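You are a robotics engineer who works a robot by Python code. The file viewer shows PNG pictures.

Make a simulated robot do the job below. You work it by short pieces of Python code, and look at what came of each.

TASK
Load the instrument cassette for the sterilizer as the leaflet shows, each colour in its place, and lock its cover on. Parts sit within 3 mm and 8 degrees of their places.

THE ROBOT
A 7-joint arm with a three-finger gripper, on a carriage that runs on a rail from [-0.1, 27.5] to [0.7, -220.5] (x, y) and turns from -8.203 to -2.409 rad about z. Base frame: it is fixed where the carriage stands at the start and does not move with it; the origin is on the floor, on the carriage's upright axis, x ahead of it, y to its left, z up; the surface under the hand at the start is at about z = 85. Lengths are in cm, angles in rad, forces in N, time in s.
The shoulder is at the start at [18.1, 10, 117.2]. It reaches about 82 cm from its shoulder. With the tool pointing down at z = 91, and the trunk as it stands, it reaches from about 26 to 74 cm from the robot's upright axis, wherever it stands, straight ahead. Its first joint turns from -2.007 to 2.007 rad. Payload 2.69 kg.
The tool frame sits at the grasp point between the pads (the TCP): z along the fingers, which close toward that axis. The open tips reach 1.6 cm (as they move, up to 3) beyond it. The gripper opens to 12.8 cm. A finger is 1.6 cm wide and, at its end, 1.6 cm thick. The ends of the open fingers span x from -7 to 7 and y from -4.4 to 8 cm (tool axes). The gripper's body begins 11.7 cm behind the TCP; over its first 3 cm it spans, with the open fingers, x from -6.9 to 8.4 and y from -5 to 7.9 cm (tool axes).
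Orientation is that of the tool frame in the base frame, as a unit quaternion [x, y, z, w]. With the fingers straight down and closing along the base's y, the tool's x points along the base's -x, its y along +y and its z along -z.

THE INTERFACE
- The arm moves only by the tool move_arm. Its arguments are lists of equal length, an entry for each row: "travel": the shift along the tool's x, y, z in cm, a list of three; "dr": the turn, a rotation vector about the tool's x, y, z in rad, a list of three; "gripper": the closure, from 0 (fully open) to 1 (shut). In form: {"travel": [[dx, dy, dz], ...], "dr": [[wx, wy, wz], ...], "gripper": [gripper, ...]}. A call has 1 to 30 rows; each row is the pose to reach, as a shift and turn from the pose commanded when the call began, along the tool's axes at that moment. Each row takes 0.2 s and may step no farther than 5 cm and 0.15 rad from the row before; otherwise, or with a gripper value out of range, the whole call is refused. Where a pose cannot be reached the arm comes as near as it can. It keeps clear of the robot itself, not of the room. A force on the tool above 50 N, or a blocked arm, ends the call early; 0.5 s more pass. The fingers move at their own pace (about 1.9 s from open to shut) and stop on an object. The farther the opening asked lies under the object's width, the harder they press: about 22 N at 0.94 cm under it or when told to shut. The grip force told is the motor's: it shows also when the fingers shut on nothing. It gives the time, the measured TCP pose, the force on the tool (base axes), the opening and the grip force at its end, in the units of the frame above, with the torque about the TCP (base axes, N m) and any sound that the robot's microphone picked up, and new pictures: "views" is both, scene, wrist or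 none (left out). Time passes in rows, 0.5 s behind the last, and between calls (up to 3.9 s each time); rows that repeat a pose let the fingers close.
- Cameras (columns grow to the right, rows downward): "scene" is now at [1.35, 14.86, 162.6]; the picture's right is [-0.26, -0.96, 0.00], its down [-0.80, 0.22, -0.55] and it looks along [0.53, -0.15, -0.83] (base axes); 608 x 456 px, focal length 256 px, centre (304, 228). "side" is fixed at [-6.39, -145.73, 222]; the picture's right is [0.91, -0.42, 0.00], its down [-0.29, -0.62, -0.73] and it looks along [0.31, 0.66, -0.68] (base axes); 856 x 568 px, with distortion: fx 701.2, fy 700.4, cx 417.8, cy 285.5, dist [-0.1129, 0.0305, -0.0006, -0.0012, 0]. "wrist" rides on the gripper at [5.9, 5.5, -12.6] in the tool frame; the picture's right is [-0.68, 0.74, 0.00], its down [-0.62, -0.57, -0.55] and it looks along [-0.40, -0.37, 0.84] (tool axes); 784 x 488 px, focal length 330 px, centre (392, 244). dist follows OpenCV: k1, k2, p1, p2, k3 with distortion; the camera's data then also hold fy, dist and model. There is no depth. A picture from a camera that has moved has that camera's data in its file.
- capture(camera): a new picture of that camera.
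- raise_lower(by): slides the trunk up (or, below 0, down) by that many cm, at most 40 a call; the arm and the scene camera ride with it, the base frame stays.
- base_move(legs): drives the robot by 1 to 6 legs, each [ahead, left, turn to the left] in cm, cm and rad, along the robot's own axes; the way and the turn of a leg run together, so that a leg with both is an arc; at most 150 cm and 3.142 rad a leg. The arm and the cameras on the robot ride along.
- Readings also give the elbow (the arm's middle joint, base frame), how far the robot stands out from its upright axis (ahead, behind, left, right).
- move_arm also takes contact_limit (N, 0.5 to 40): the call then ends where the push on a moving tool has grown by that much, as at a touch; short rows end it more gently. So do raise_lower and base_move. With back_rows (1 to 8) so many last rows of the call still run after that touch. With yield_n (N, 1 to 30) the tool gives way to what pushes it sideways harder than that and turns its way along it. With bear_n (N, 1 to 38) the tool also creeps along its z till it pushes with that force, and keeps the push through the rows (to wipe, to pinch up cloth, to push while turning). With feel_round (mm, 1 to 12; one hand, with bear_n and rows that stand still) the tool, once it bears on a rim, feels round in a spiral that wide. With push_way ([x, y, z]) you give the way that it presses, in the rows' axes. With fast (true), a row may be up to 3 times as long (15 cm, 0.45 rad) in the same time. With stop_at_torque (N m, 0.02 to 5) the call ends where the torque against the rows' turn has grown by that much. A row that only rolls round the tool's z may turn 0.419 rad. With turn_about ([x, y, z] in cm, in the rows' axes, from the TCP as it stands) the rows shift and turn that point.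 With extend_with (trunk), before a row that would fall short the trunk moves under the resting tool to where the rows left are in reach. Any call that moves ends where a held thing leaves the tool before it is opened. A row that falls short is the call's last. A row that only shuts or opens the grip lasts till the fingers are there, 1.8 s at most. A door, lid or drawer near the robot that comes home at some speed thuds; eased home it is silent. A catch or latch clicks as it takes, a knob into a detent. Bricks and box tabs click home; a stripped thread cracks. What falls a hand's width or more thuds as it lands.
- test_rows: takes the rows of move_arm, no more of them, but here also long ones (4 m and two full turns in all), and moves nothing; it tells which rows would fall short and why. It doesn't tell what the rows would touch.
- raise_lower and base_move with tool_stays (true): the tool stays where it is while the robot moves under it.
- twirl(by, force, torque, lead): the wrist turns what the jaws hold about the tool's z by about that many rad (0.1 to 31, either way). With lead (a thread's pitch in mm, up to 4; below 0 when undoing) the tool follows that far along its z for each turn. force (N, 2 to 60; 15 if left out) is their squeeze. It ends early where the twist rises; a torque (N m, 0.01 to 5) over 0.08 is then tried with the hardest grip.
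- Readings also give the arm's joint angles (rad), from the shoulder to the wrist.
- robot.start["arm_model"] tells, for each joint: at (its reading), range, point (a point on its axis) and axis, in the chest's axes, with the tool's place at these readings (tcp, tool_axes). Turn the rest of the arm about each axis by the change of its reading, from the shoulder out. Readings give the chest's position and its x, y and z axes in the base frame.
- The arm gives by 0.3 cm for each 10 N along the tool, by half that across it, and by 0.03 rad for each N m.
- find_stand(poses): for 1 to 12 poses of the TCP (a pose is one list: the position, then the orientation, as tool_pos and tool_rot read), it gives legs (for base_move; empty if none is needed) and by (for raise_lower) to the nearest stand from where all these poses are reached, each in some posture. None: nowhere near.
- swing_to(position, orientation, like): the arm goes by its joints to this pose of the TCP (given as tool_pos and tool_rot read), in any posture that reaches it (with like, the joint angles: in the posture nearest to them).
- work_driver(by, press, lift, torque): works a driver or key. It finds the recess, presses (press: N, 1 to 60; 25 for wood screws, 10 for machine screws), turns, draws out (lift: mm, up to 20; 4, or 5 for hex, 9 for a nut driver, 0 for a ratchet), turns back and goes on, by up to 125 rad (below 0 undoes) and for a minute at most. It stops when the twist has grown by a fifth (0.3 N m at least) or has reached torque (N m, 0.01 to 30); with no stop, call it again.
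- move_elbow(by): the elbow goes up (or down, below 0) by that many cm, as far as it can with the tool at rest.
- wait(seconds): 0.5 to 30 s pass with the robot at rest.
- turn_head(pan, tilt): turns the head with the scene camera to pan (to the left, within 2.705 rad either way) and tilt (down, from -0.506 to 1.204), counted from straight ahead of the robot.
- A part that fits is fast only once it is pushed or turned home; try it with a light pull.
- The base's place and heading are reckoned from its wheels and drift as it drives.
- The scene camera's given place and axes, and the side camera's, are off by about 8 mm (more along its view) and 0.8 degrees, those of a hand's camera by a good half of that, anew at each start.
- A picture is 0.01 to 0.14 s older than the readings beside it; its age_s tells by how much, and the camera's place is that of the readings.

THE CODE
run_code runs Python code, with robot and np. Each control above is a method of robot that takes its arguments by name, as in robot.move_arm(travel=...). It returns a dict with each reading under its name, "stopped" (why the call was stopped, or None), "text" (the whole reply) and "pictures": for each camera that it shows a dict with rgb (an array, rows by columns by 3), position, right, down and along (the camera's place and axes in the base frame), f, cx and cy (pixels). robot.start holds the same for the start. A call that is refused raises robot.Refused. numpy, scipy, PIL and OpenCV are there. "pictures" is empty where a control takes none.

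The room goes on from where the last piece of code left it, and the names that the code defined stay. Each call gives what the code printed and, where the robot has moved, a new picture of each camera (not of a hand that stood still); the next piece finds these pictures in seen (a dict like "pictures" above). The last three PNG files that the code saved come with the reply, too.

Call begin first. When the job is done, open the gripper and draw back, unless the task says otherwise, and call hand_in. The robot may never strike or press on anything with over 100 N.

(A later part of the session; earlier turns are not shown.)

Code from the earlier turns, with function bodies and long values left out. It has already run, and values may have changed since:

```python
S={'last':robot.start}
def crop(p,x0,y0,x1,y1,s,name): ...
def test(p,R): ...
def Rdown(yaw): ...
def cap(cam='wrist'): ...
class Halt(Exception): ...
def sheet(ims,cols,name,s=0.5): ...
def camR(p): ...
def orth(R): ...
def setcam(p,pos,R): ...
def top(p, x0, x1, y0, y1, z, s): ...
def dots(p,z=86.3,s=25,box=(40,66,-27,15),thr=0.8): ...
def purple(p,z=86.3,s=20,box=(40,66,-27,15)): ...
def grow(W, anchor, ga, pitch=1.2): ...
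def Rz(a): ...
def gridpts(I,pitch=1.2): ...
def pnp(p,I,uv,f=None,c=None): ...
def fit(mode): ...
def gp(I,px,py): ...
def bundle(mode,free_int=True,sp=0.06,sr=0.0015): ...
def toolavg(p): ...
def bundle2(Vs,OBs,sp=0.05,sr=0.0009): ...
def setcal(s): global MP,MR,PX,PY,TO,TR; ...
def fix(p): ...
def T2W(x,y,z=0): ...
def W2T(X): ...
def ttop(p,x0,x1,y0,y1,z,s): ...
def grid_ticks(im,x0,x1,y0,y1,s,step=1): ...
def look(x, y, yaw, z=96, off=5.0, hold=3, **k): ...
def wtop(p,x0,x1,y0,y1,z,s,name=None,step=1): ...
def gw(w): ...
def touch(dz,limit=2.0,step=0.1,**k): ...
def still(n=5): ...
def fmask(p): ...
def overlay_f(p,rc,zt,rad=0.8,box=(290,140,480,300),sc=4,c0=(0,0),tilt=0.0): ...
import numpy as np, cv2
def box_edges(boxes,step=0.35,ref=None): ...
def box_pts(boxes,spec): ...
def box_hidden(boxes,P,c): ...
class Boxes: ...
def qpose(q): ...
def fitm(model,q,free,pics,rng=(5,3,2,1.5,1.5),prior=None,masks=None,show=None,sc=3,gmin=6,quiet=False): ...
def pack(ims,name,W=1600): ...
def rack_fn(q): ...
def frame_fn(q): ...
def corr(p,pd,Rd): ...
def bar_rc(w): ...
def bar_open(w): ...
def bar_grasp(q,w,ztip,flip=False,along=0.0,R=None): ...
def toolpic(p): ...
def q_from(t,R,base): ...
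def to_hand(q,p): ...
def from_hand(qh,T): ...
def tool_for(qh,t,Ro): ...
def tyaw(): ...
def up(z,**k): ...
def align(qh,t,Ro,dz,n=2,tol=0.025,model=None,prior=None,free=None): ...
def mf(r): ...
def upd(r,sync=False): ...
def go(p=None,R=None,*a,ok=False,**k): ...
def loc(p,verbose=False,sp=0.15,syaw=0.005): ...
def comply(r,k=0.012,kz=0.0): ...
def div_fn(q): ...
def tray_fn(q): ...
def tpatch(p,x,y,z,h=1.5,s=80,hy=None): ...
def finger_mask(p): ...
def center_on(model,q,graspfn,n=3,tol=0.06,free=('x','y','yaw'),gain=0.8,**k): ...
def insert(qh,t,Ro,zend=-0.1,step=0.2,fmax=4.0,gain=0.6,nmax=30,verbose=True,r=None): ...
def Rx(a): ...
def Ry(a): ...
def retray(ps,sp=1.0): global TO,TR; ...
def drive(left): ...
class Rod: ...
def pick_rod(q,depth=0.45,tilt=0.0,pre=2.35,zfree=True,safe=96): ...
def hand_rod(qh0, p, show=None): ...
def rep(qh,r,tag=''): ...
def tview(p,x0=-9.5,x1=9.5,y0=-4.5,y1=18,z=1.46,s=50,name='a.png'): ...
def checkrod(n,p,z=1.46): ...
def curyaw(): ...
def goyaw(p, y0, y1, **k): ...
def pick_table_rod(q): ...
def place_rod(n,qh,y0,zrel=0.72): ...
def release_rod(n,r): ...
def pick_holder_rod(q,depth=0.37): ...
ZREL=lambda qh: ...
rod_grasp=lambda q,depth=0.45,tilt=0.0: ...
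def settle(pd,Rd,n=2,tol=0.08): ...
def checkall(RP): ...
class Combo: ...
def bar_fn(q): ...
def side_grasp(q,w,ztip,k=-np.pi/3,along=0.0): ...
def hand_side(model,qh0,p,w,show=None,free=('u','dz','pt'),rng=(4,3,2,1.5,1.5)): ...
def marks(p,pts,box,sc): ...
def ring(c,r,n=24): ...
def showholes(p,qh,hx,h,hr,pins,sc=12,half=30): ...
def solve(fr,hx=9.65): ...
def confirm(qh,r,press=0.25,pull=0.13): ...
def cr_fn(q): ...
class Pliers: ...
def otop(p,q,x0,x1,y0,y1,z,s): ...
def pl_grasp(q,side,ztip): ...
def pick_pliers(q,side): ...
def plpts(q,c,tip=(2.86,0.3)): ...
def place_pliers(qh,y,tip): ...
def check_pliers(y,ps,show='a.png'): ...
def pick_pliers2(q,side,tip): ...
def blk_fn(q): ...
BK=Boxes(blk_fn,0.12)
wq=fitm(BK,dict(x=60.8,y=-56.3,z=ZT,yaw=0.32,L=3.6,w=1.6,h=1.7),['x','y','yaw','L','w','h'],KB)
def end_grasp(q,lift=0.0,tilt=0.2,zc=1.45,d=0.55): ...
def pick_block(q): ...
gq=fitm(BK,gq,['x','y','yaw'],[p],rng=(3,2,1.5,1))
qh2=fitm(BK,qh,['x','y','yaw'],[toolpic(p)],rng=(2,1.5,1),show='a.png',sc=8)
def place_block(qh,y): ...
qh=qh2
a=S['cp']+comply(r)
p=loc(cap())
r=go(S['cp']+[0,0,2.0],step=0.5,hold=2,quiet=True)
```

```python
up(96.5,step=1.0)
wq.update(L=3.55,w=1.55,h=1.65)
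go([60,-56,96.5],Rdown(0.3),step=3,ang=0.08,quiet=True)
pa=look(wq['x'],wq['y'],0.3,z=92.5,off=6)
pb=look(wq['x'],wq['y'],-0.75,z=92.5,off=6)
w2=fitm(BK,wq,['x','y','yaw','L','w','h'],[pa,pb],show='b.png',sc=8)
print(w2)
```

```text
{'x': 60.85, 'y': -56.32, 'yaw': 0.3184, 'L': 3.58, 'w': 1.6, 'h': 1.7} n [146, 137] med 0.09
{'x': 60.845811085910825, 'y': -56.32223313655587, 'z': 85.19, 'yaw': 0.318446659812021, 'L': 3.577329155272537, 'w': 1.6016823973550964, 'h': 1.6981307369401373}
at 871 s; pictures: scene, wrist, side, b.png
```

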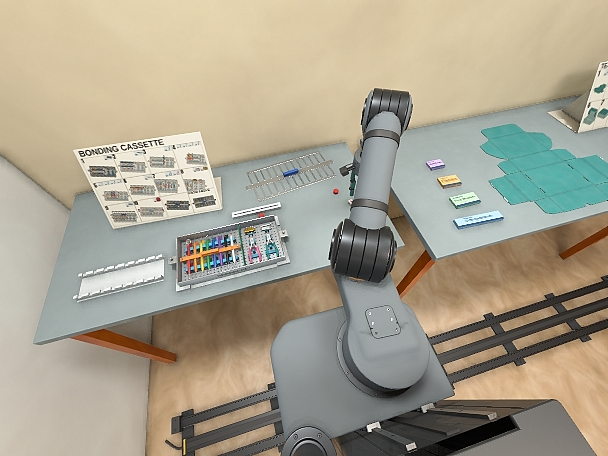

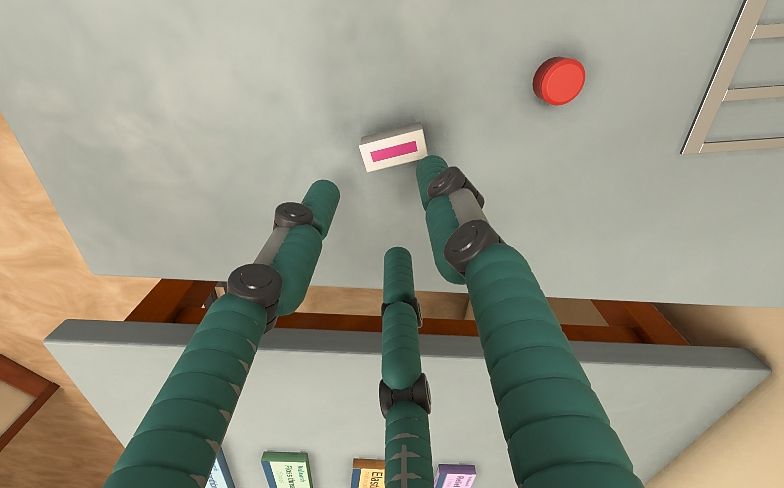

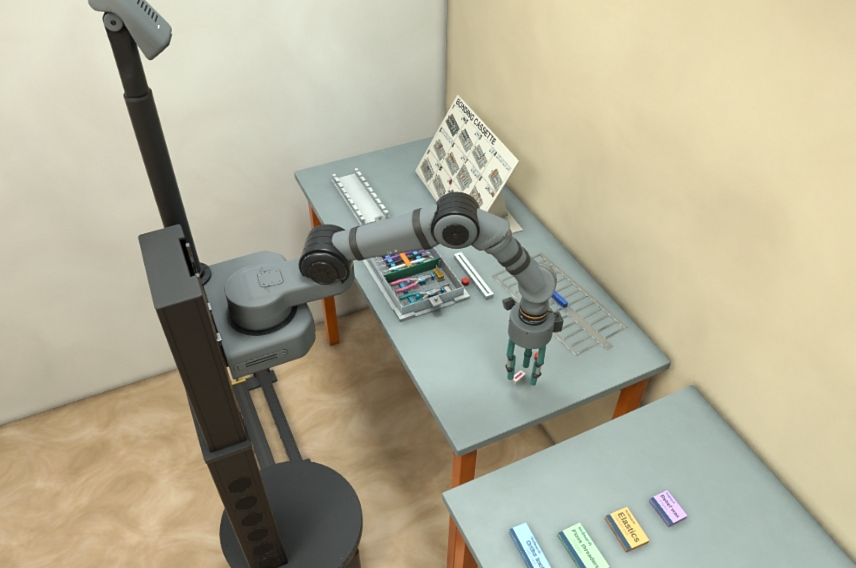

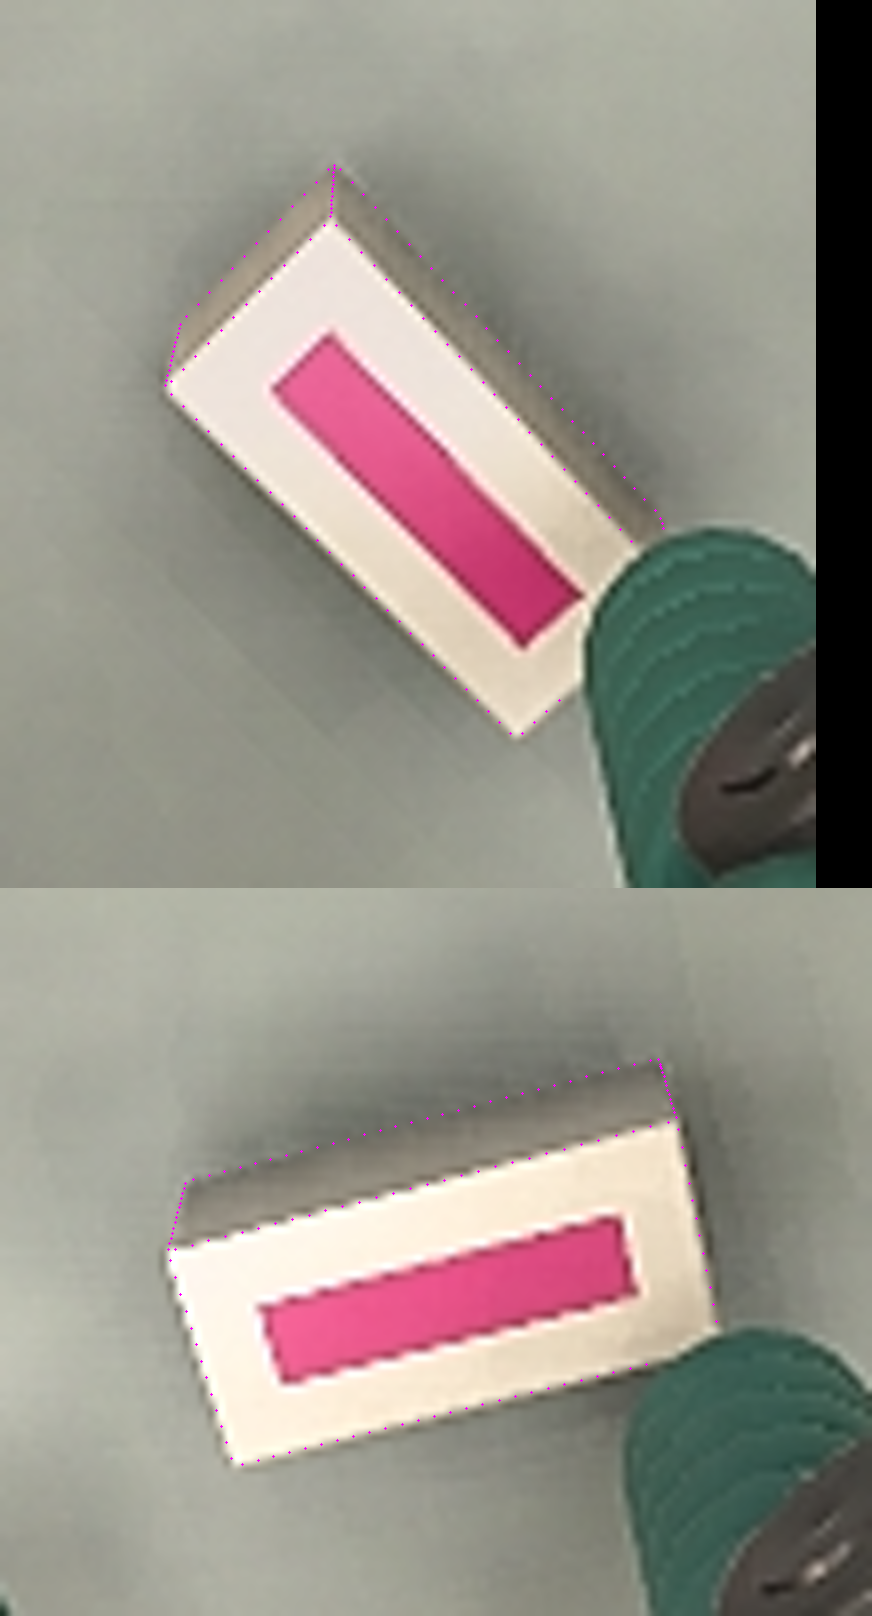

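```python
wq=dict(w2); wq.update(L=3.56,w=1.58,h=1.68)
p,wq=pick_block(wq)
p,wq=center_on(BK,wq,lambda q:end_grasp(q,zc=1.45),free=('x','y','yaw'))
wq=fitm(BK,wq,['x','y','yaw'],[p],rng=(2,1.5),show='b.png',sc=8)
print(mf(S['last']),S['cp'])
```

```text
centre err [ 0.16  0.12 -0.65] mrad [-1.76  5.04 -0.11]
centre err [-0.09  0.04 -0.24] mrad [-2.57  5.41 -0.04]
centre err [-0.06  0.03 -0.2 ] mrad [-2.48  5.57  0.98]
centre err [-0.05  0.01 -0.13] mrad [-3.41  5.76  0.77]
centre err [ 0.05 -0.01 -0.02] mrad [-3.03  6.35  0.01]
{'x': 60.86, 'y': -56.21, 'yaw': 0.3155} n [170] med 0.21
centre err [ 0.05 -0.01 -0.02] mrad [-3.02  6.35 -2.93]
{'x': 60.86, 'y': -56.21, 'yaw': 0.3155} n [170] med 0.21
[ 0.36 -0.1  -0.06] [ 61.2  -57.15  89.16]
at 878 s; pictures: scene, wrist, side, b.png
```

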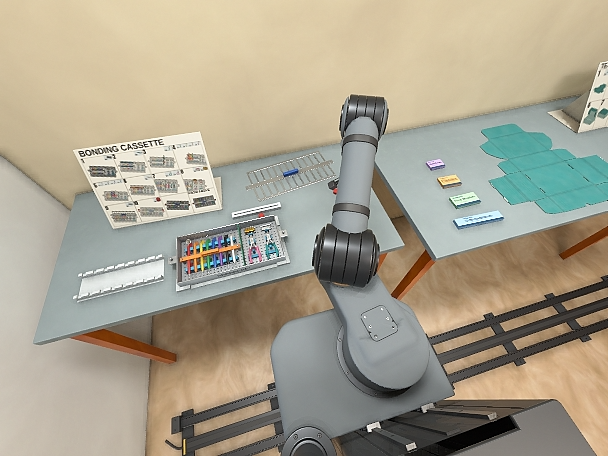

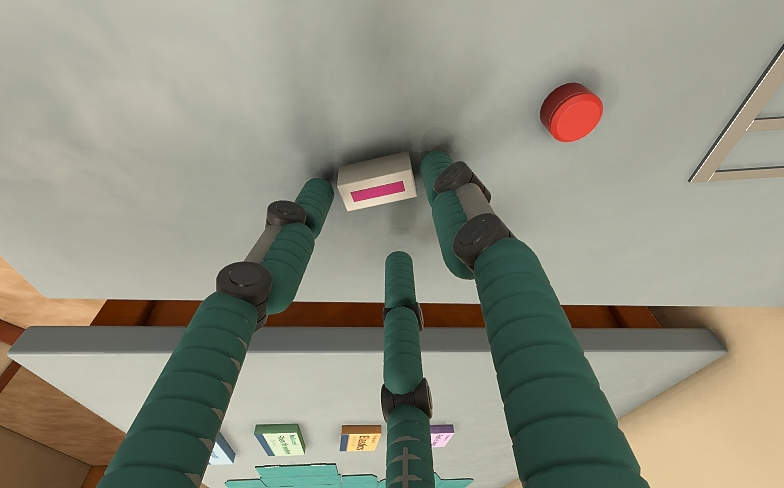

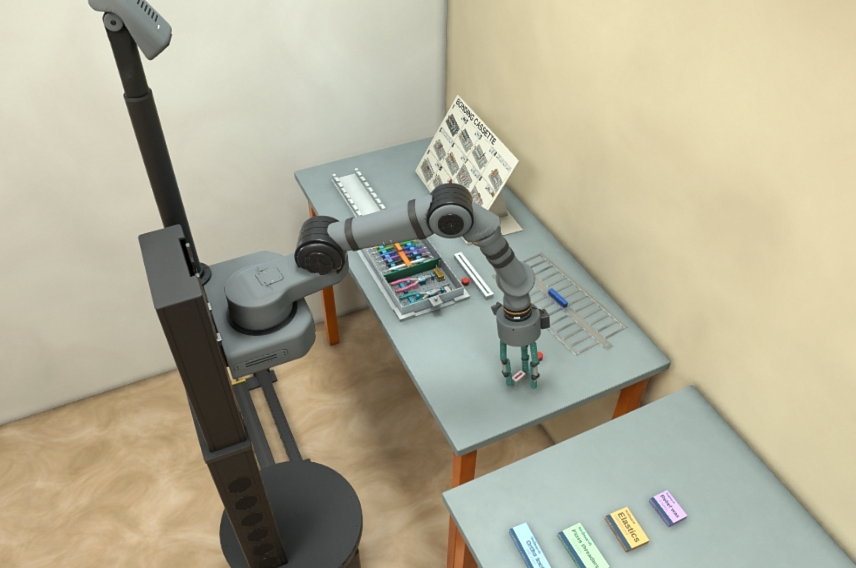

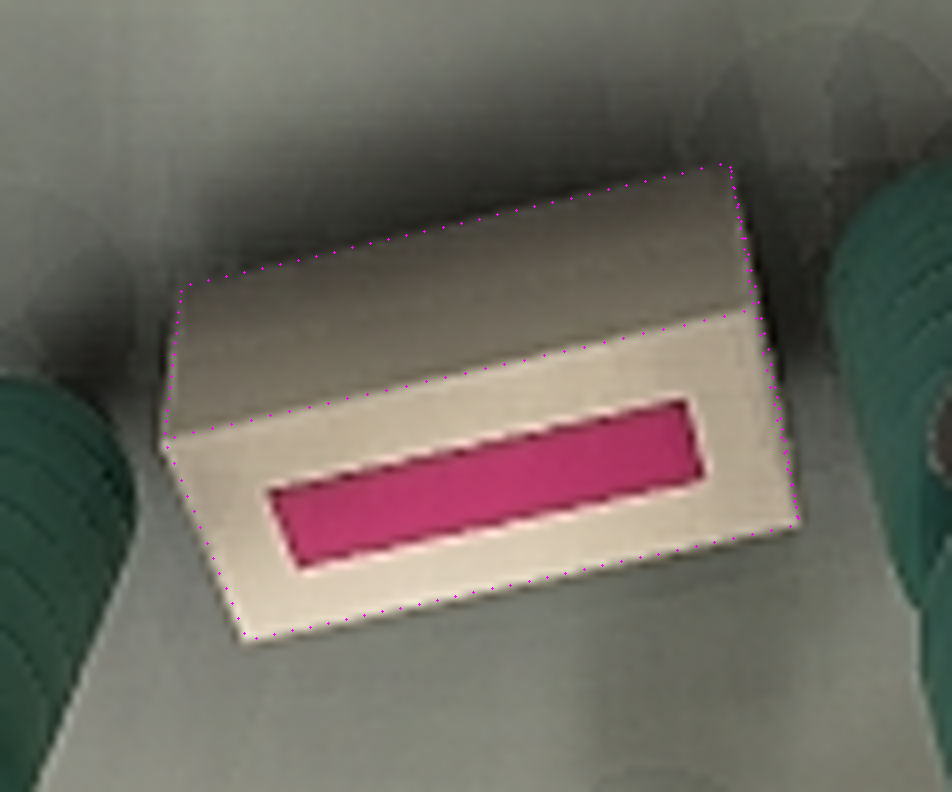

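```python
r=go(g=gw(4.7),hold=1,quiet=True); r=go(g=gw(3.6),hold=4,quiet=True); print(r['gripper_width'],r['finger_force'],mf(r))
p=fix(cap()); wq2=fitm(BK,wq,['x','y','yaw'],[p],rng=(3,2,1.5))
qh=to_hand(wq2,p['T']); print(qh)
r=go(S['cp']+[0,0,2.5],step=0.4,hold=3,quiet=True); print(r['gripper_width'],r['finger_force'],mf(r))
p=fix(cap()); qq=fitm(BK,qh,['x','y','yaw'],[toolpic(p)],rng=(2,1.5,1)); qq=fitm(BK,qh,['x','y','z','yaw','roll'],[toolpic(p)],rng=(2,1.5,1),show='b.png',sc=8)
```

```text
4.36 13.3 [ 0.    0.06 -0.07]
{'x': 60.87, 'y': -56.24, 'yaw': 0.3165} n [125] med 0.21
Traceback (most recent call last):
  File "code91", line 3, in <module>
    qh=to_hand(wq2,p['T']); print(qh)
  File "code27", line 8, in to_hand
    b,R=p['T']; t,Ro=qpose(q); H=FLIP@R.T; return q_from(H@(t-b),H@Ro,q)
        ~^^^^^
TypeError: tuple indices must be integers or slices, not str
at 880 s; pictures: scene, wrist, side
```

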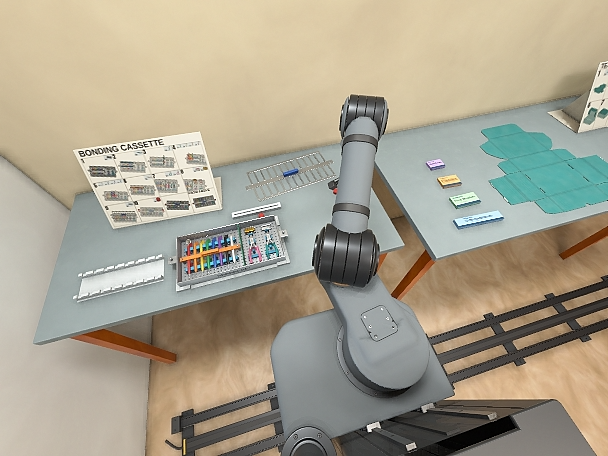

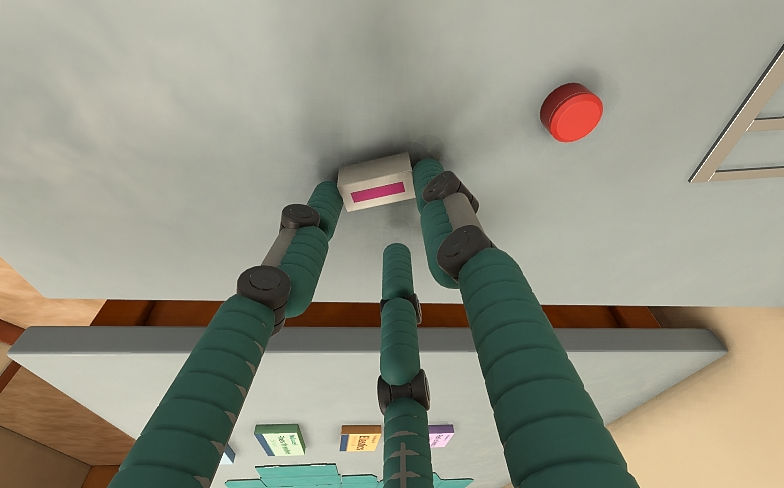

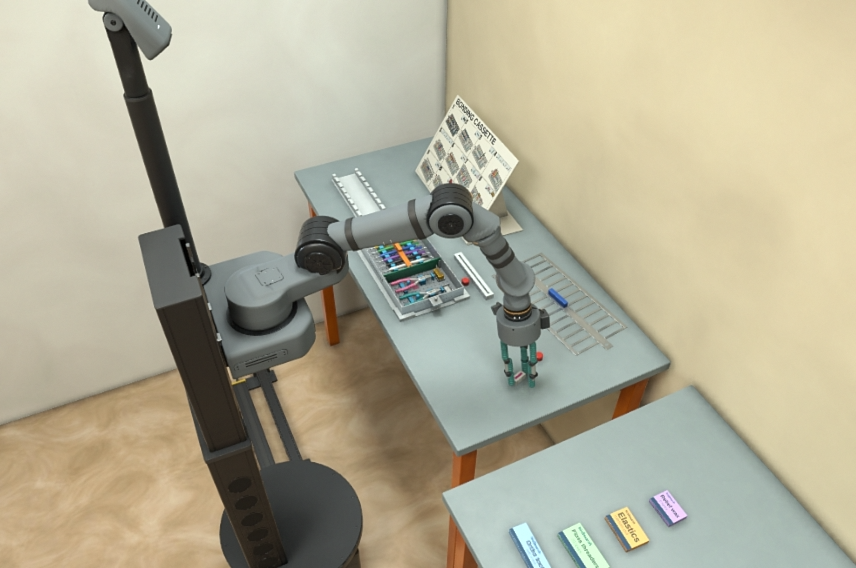

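```python
qh=to_hand(wq2,p); print(qh)
r=go(S['cp']+[0,0,2.5],step=0.4,hold=3,quiet=True); print(r['gripper_width'],r['finger_force'],mf(r))
p=fix(cap()); qq=fitm(BK,qh,['x','y','yaw'],[toolpic(p)],rng=(2,1.5,1)); qq=fitm(BK,qh,['x','y','z','yaw','roll'],[toolpic(p)],rng=(2,1.5,1),show='b.png',sc=8)
```

```text
{'x': np.float64(-1.4783757961949542), 'y': np.float64(0.8692620194586672), 'z': np.float64(-3.6913291156165915), 'yaw': np.float64(1.0466950633468577), 'L': 3.56, 'w': 1.58, 'h': 1.68, 'pitch': np.float64(0.007215008358914865), 'roll': np.float64(0.19911947529918933)}
4.36 13.2 [0.06 0.03 0.46]
{'x': -1.48, 'y': 0.87, 'yaw': 1.0477} n [126] med 0.19
{'x': -1.51, 'y': 0.9, 'z': -3.55, 'yaw': 1.0498, 'roll': 0.1774} n [125] med 0.08
at 882 s; pictures: scene, wrist, side, b.png
```

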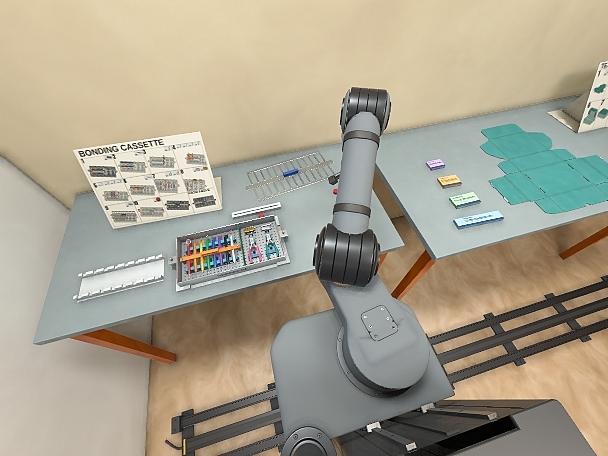

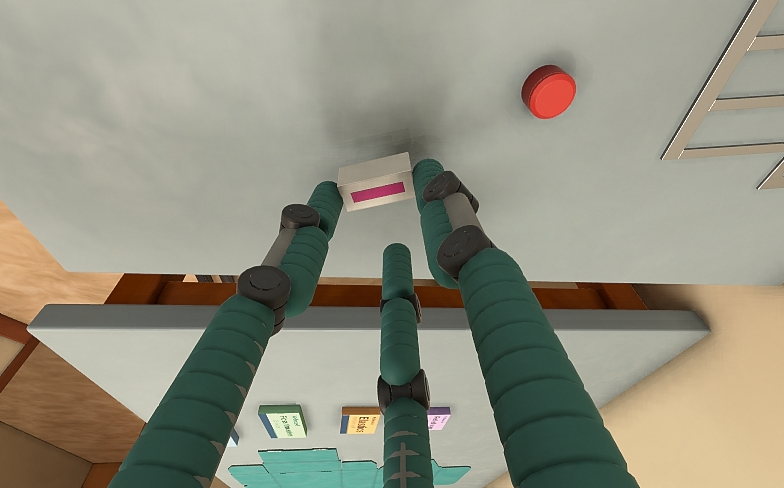

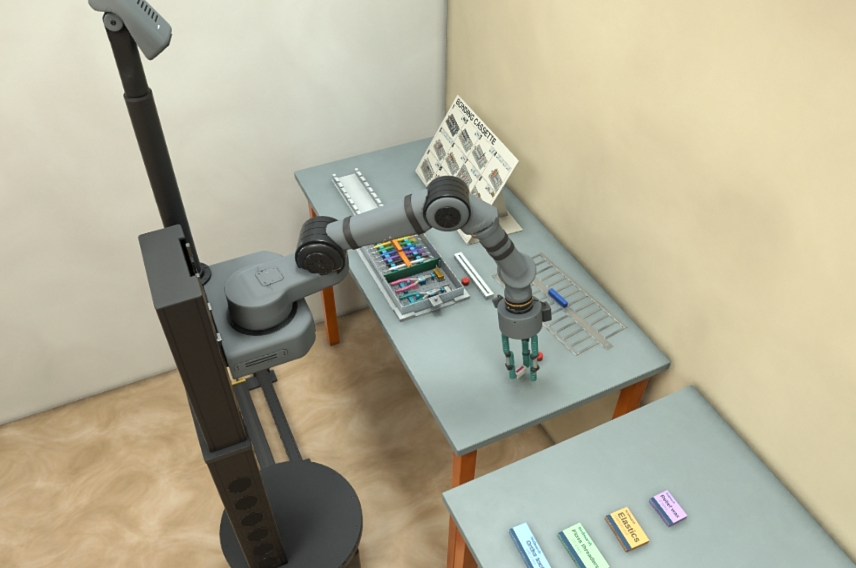

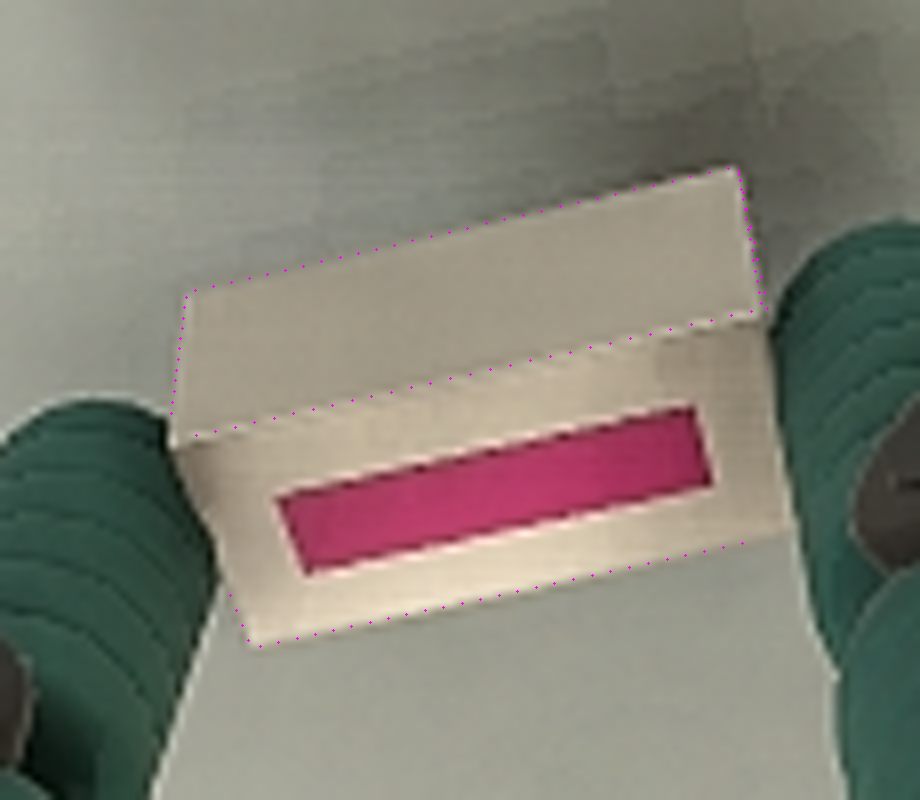

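```python
up(96.5,step=1.0)
t=T2W(6.6,-13.97,0); Ro=Rz(tyaw()+np.pi/2); pd,Rd=tool_for(qh,t,Ro); tt=test(pd+[0,0,4],Rd); print(pd,tt)
go(np.r_[pd[:2],96.5],Rd,step=2.0,ang=0.08,quiet=True)
go(pd+[0,0,4.4],step=1.0,hold=2,quiet=True)
p,qh=align(qh,t,Ro,4.2,n=1)
fitm(BK,qh,['x','y','yaw'],[toolpic(p)],rng=(2,1.5,1))
crop(p,230,70,530,310,4,'a.png')
```

```text
[ 60.28 -20.4   89.39] every row is in reach
align err [ 0.05 -0.02 -0.06] mrad [ 2.88  0.75 -2.39] dots 22
align err [ 0.04 -0.03 -0.08] mrad [ 2.85  0.77 -2.22] dots 22
{'x': -1.48, 'y': 0.85, 'yaw': 1.043} n [126] med 0.17
at 890 s; pictures: scene, wrist, side, a.png
```

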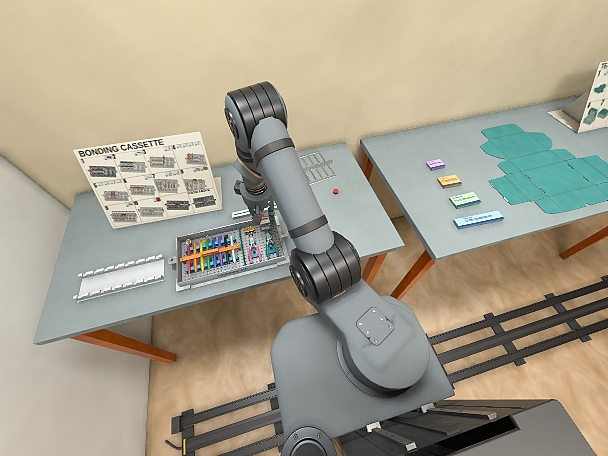

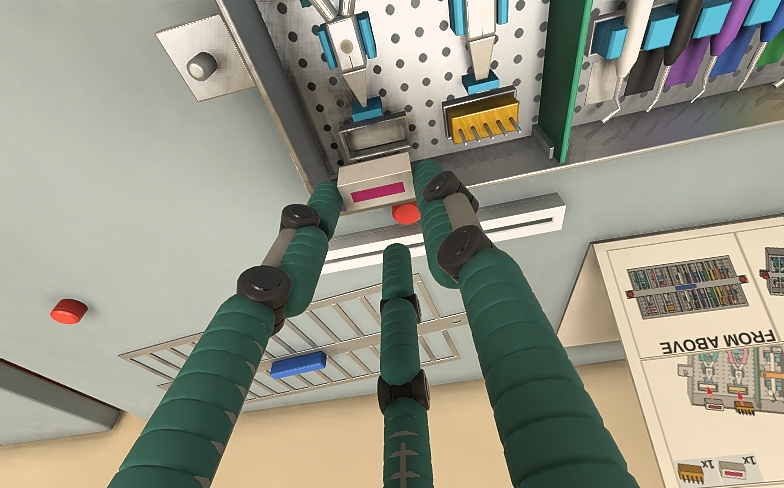

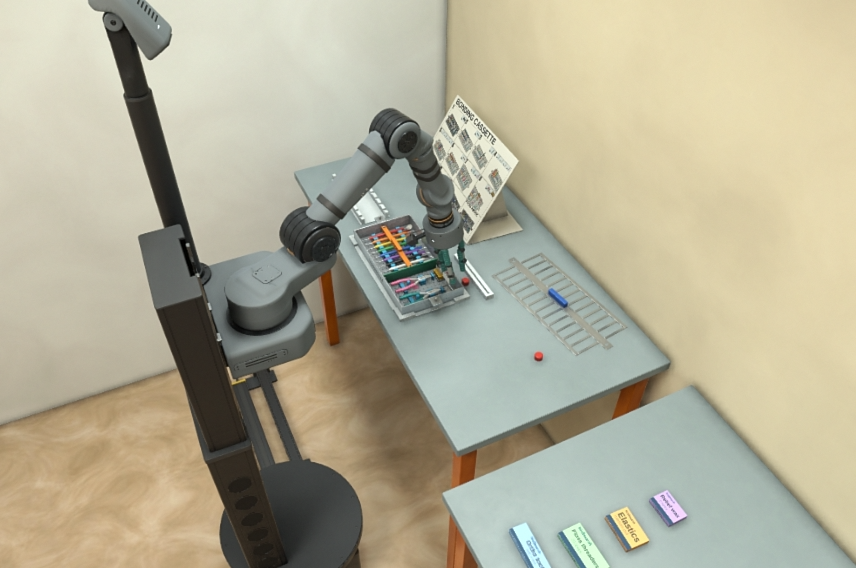

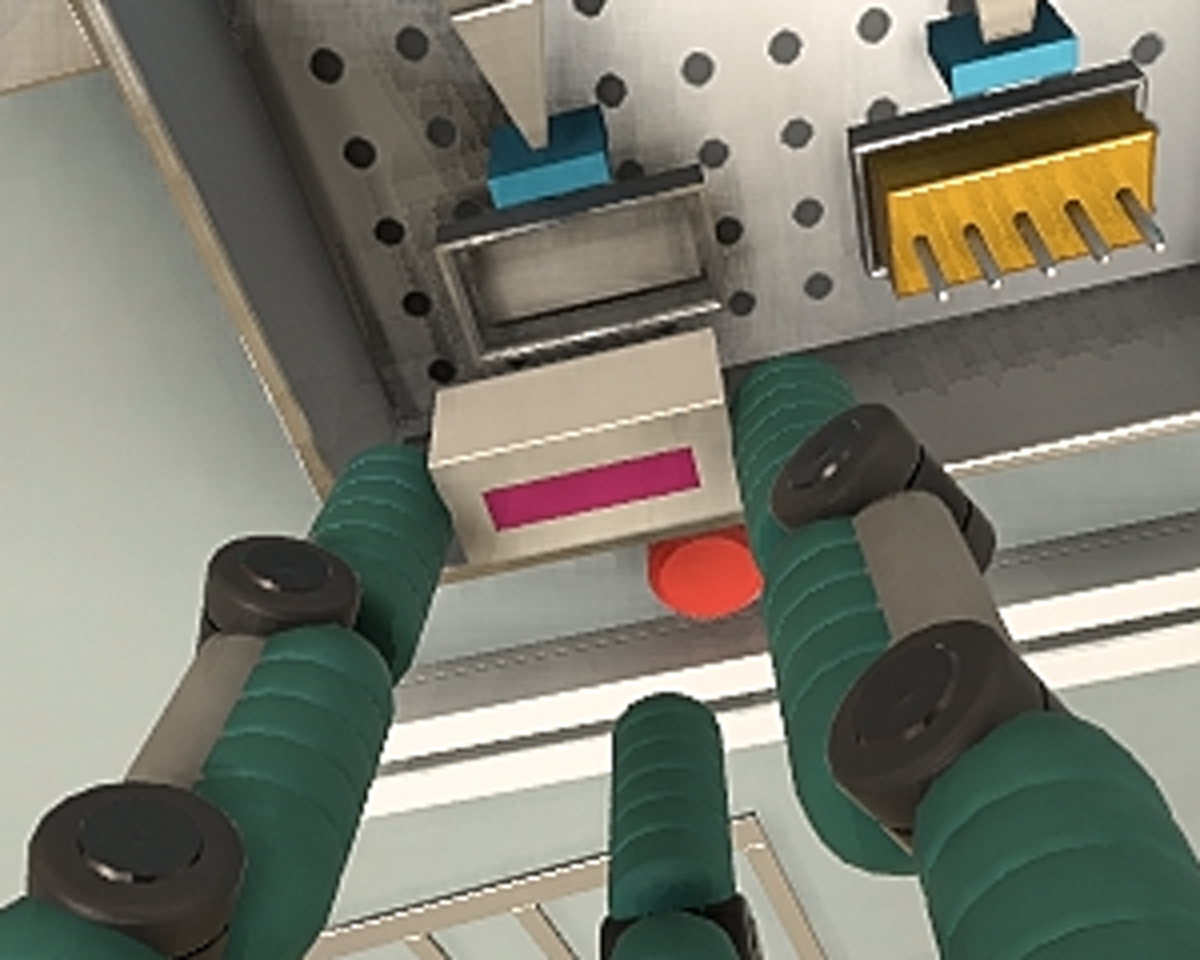

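```python
go(S['cp']+[0,0,-2.6],step=0.3,contact_limit=3,hold=2,quiet=True)
p,qh=align(qh,t,Ro,1.3,n=1)
fitm(BK,qh,['x','y','yaw'],[toolpic(p)],rng=(2,1.5,1))
r,p=insert(qh,t,Ro,zend=-0.3,step=0.13,fmax=2.0)
crop(p,270,90,520,290,5,'a.png')
```

```text
align err [ 0.04  0.06 -0.36] mrad [ 2.15  0.24 -1.18] dots 24
align err [ 0.02 -0.03  0.06] mrad [-3.28  1.4   3.14] dots 25
{'x': -1.48, 'y': 0.85, 'yaw': 1.0461} n [125] med 0.18
 F [-0.22 -0.2  -0.25] T [0.0, 0.02, -0.01] obj [  6.59 -13.93   1.14] ypr [-3. -4. -2.] w 4.36 n 25
 F [0.13 0.03 0.15] T [-0.02, -0.02, 0.0] obj [  6.59 -13.93   1.05] ypr [-3. -3. -2.] w 4.36 n 25
 F [-0.21  0.46  0.2 ] T [-0.03, 0.02, 0.0] obj [  6.64 -13.94   0.89] ypr [-3. -4. -2.] w 4.36 n 25
 F [ 0.12  0.17 -0.22] T [-0.04, 0.0, -0.01] obj [  6.64 -14.     0.73] ypr [-4. -3. -2.] w 4.36 n 23
 F [ 0.09 -0.03  0.01] T [-0.01, 0.01, 0.01] obj [  6.54 -13.97   0.64] ypr [-4. -3. -2.] w 4.36 n 21
 F [-0.5   0.21 -0.64] T [0.01, 0.01, 0.05] obj [  6.61 -13.99   0.54] ypr [-4. -3. -2.] w 4.36 n 22
 F [-0.25  0.11  0.01] T [0.05, -0.02, 0.05] obj [  6.62 -13.99   0.42] ypr [-4. -3. -2.] w 4.36 n 20
 F [0.06 0.3  0.43] T [0.02, -0.04, 0.0] obj [  6.62 -13.99   0.32] ypr [-4. -2. -1.] w 4.36 n 20
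 F [ 0.1   0.23 -0.13] T [0.02, -0.01, -0.01] obj [  6.62 -13.98   0.21] ypr [-4. -2. -2.] w 4.36 n 20
 F [-1.9   0.68  1.84] T [0.01, 0.1, -0.05] obj [  6.61 -13.98   0.08] ypr [ 3. -2.  2.] w 4.36 n 20
 F [-0.39  0.94  2.94] T [0.04, 0.06, -0.02] obj [  6.6  -13.98   0.08] ypr [ 4. -2. -1.] w 4.36 n 20
at 905 s; pictures: scene, wrist, side, a.png
```

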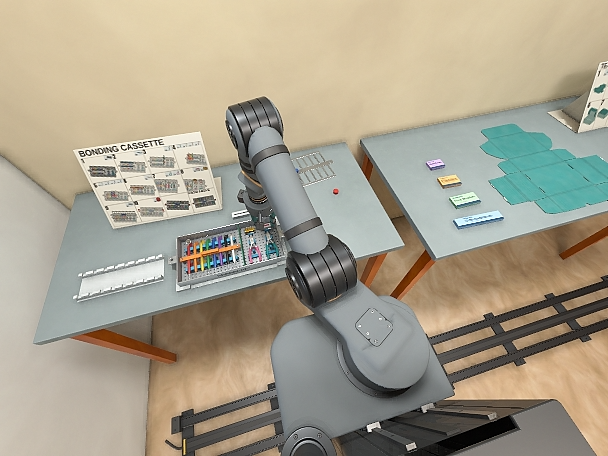

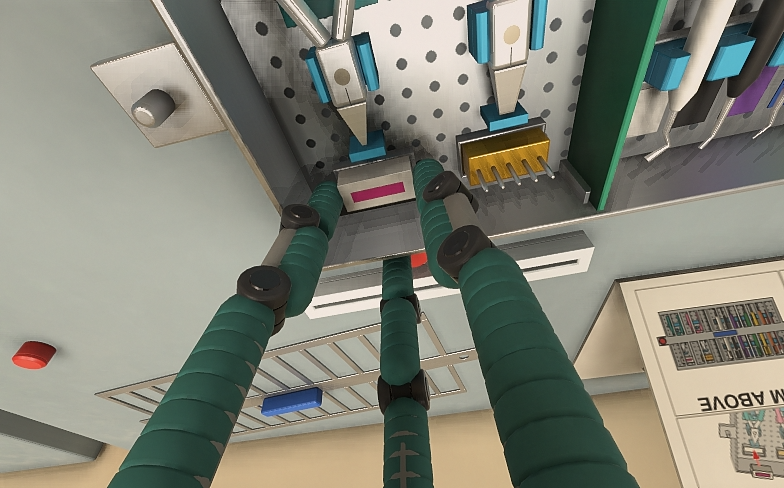

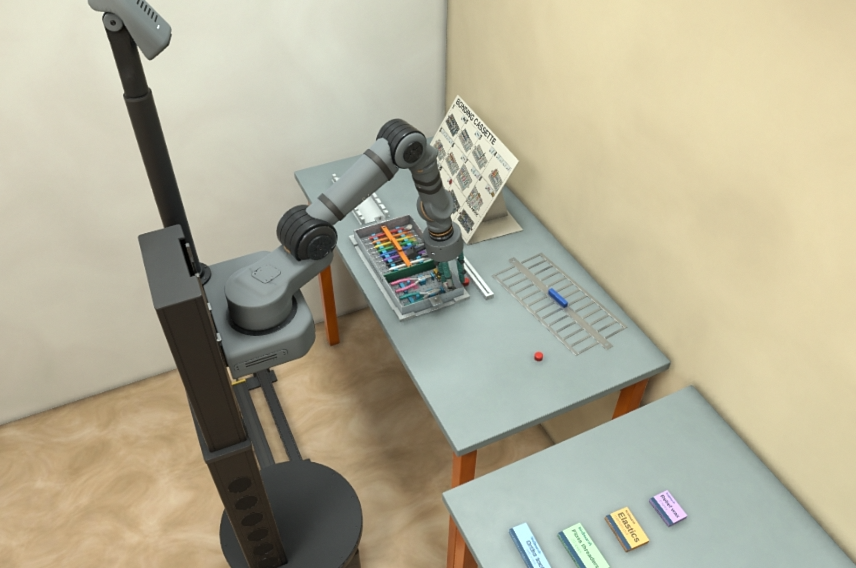

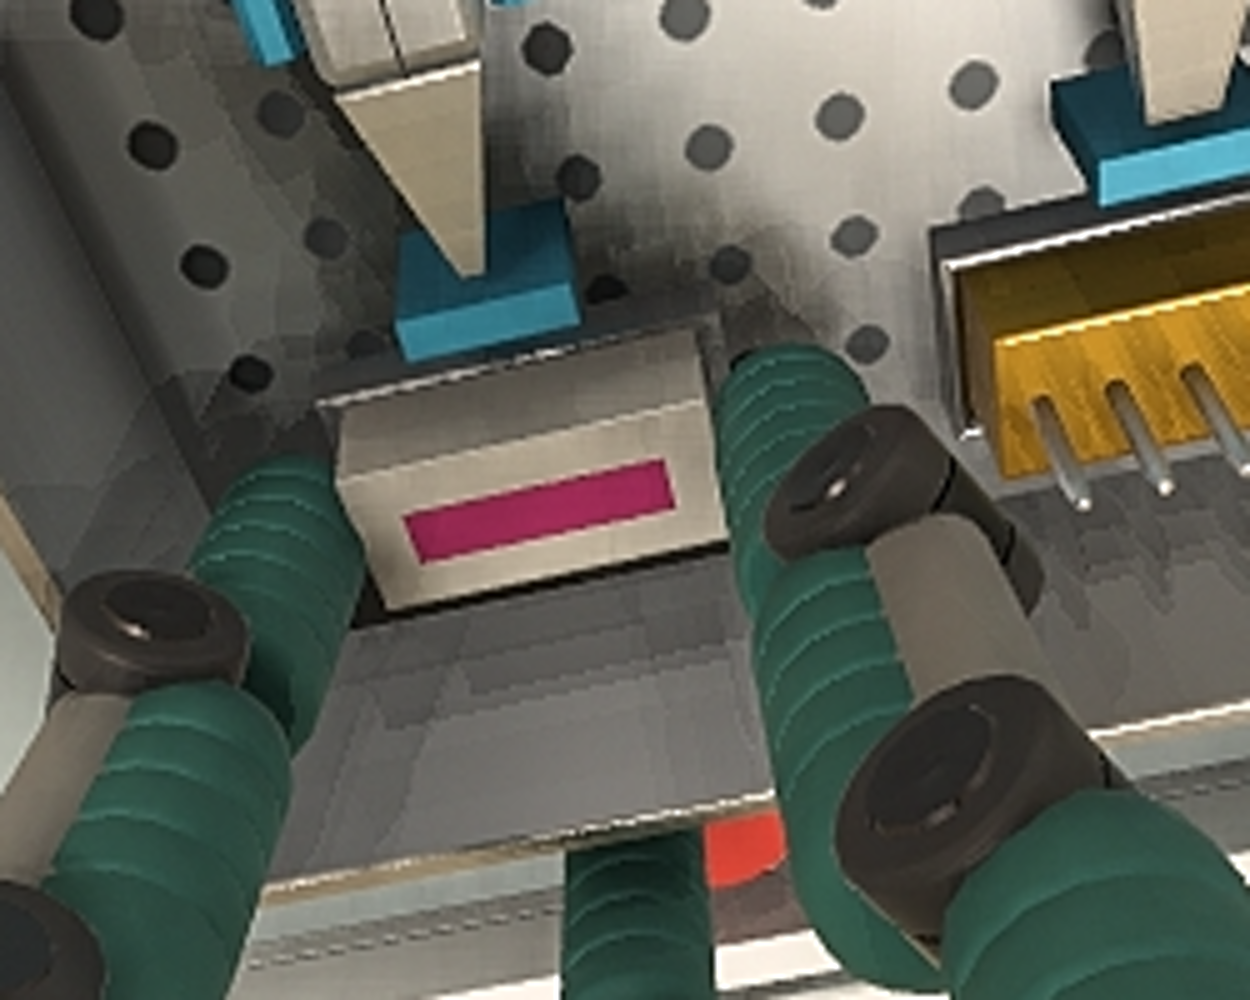

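```python
r=go(S['cp']+[-0.01,0.01,0.1],hold=3,quiet=True); p=rep(qh,r)
r=go(g=gw(4.75),hold=5,quiet=True); print(r['gripper_width'],mf(r),r['finger_force'])
r=go(S['cp']+[0,0,1.2],step=0.3,hold=2,quiet=True); print(mf(r))
r=go(S['cp']+[0,0,2.4],step=0.5,hold=2,quiet=True); print(mf(r))
p=loc(cap()); 
for y,q0 in ((-7.77,gq),(-13.97,wq)):
    c=T2W(6.6,y,0.08); q=fitm(BK,dict(q0,x=c[0],y=c[1],z=c[2],yaw=tyaw()+np.pi/2),['x','y','yaw'],[p],rng=(1.5,1.5),quiet=True); print(W2T(qpose(q)[0]),q['yaw']-tyaw()-np.pi/2)
crop(p,300,70,560,250,5,'a.png')
up(96.5,step=1.0)
```

```text
F [-0.28  0.78  2.61] T [-0.01, 0.05, -0.01] obj [  6.6  -13.98   0.08] ypr [ 4. -2. -1.] w 4.36 n 20
4.78 [-0.26  0.65  0.47] 0.1
[-0.31  0.08  0.51]
[ 0.06 -0.5   0.02]
[ 6.6  -7.8   0.08] 0.004931305412815501
[  6.6  -13.99   0.08] 0.009827971257325041
at 912 s; pictures: scene, wrist, side, a.png
```

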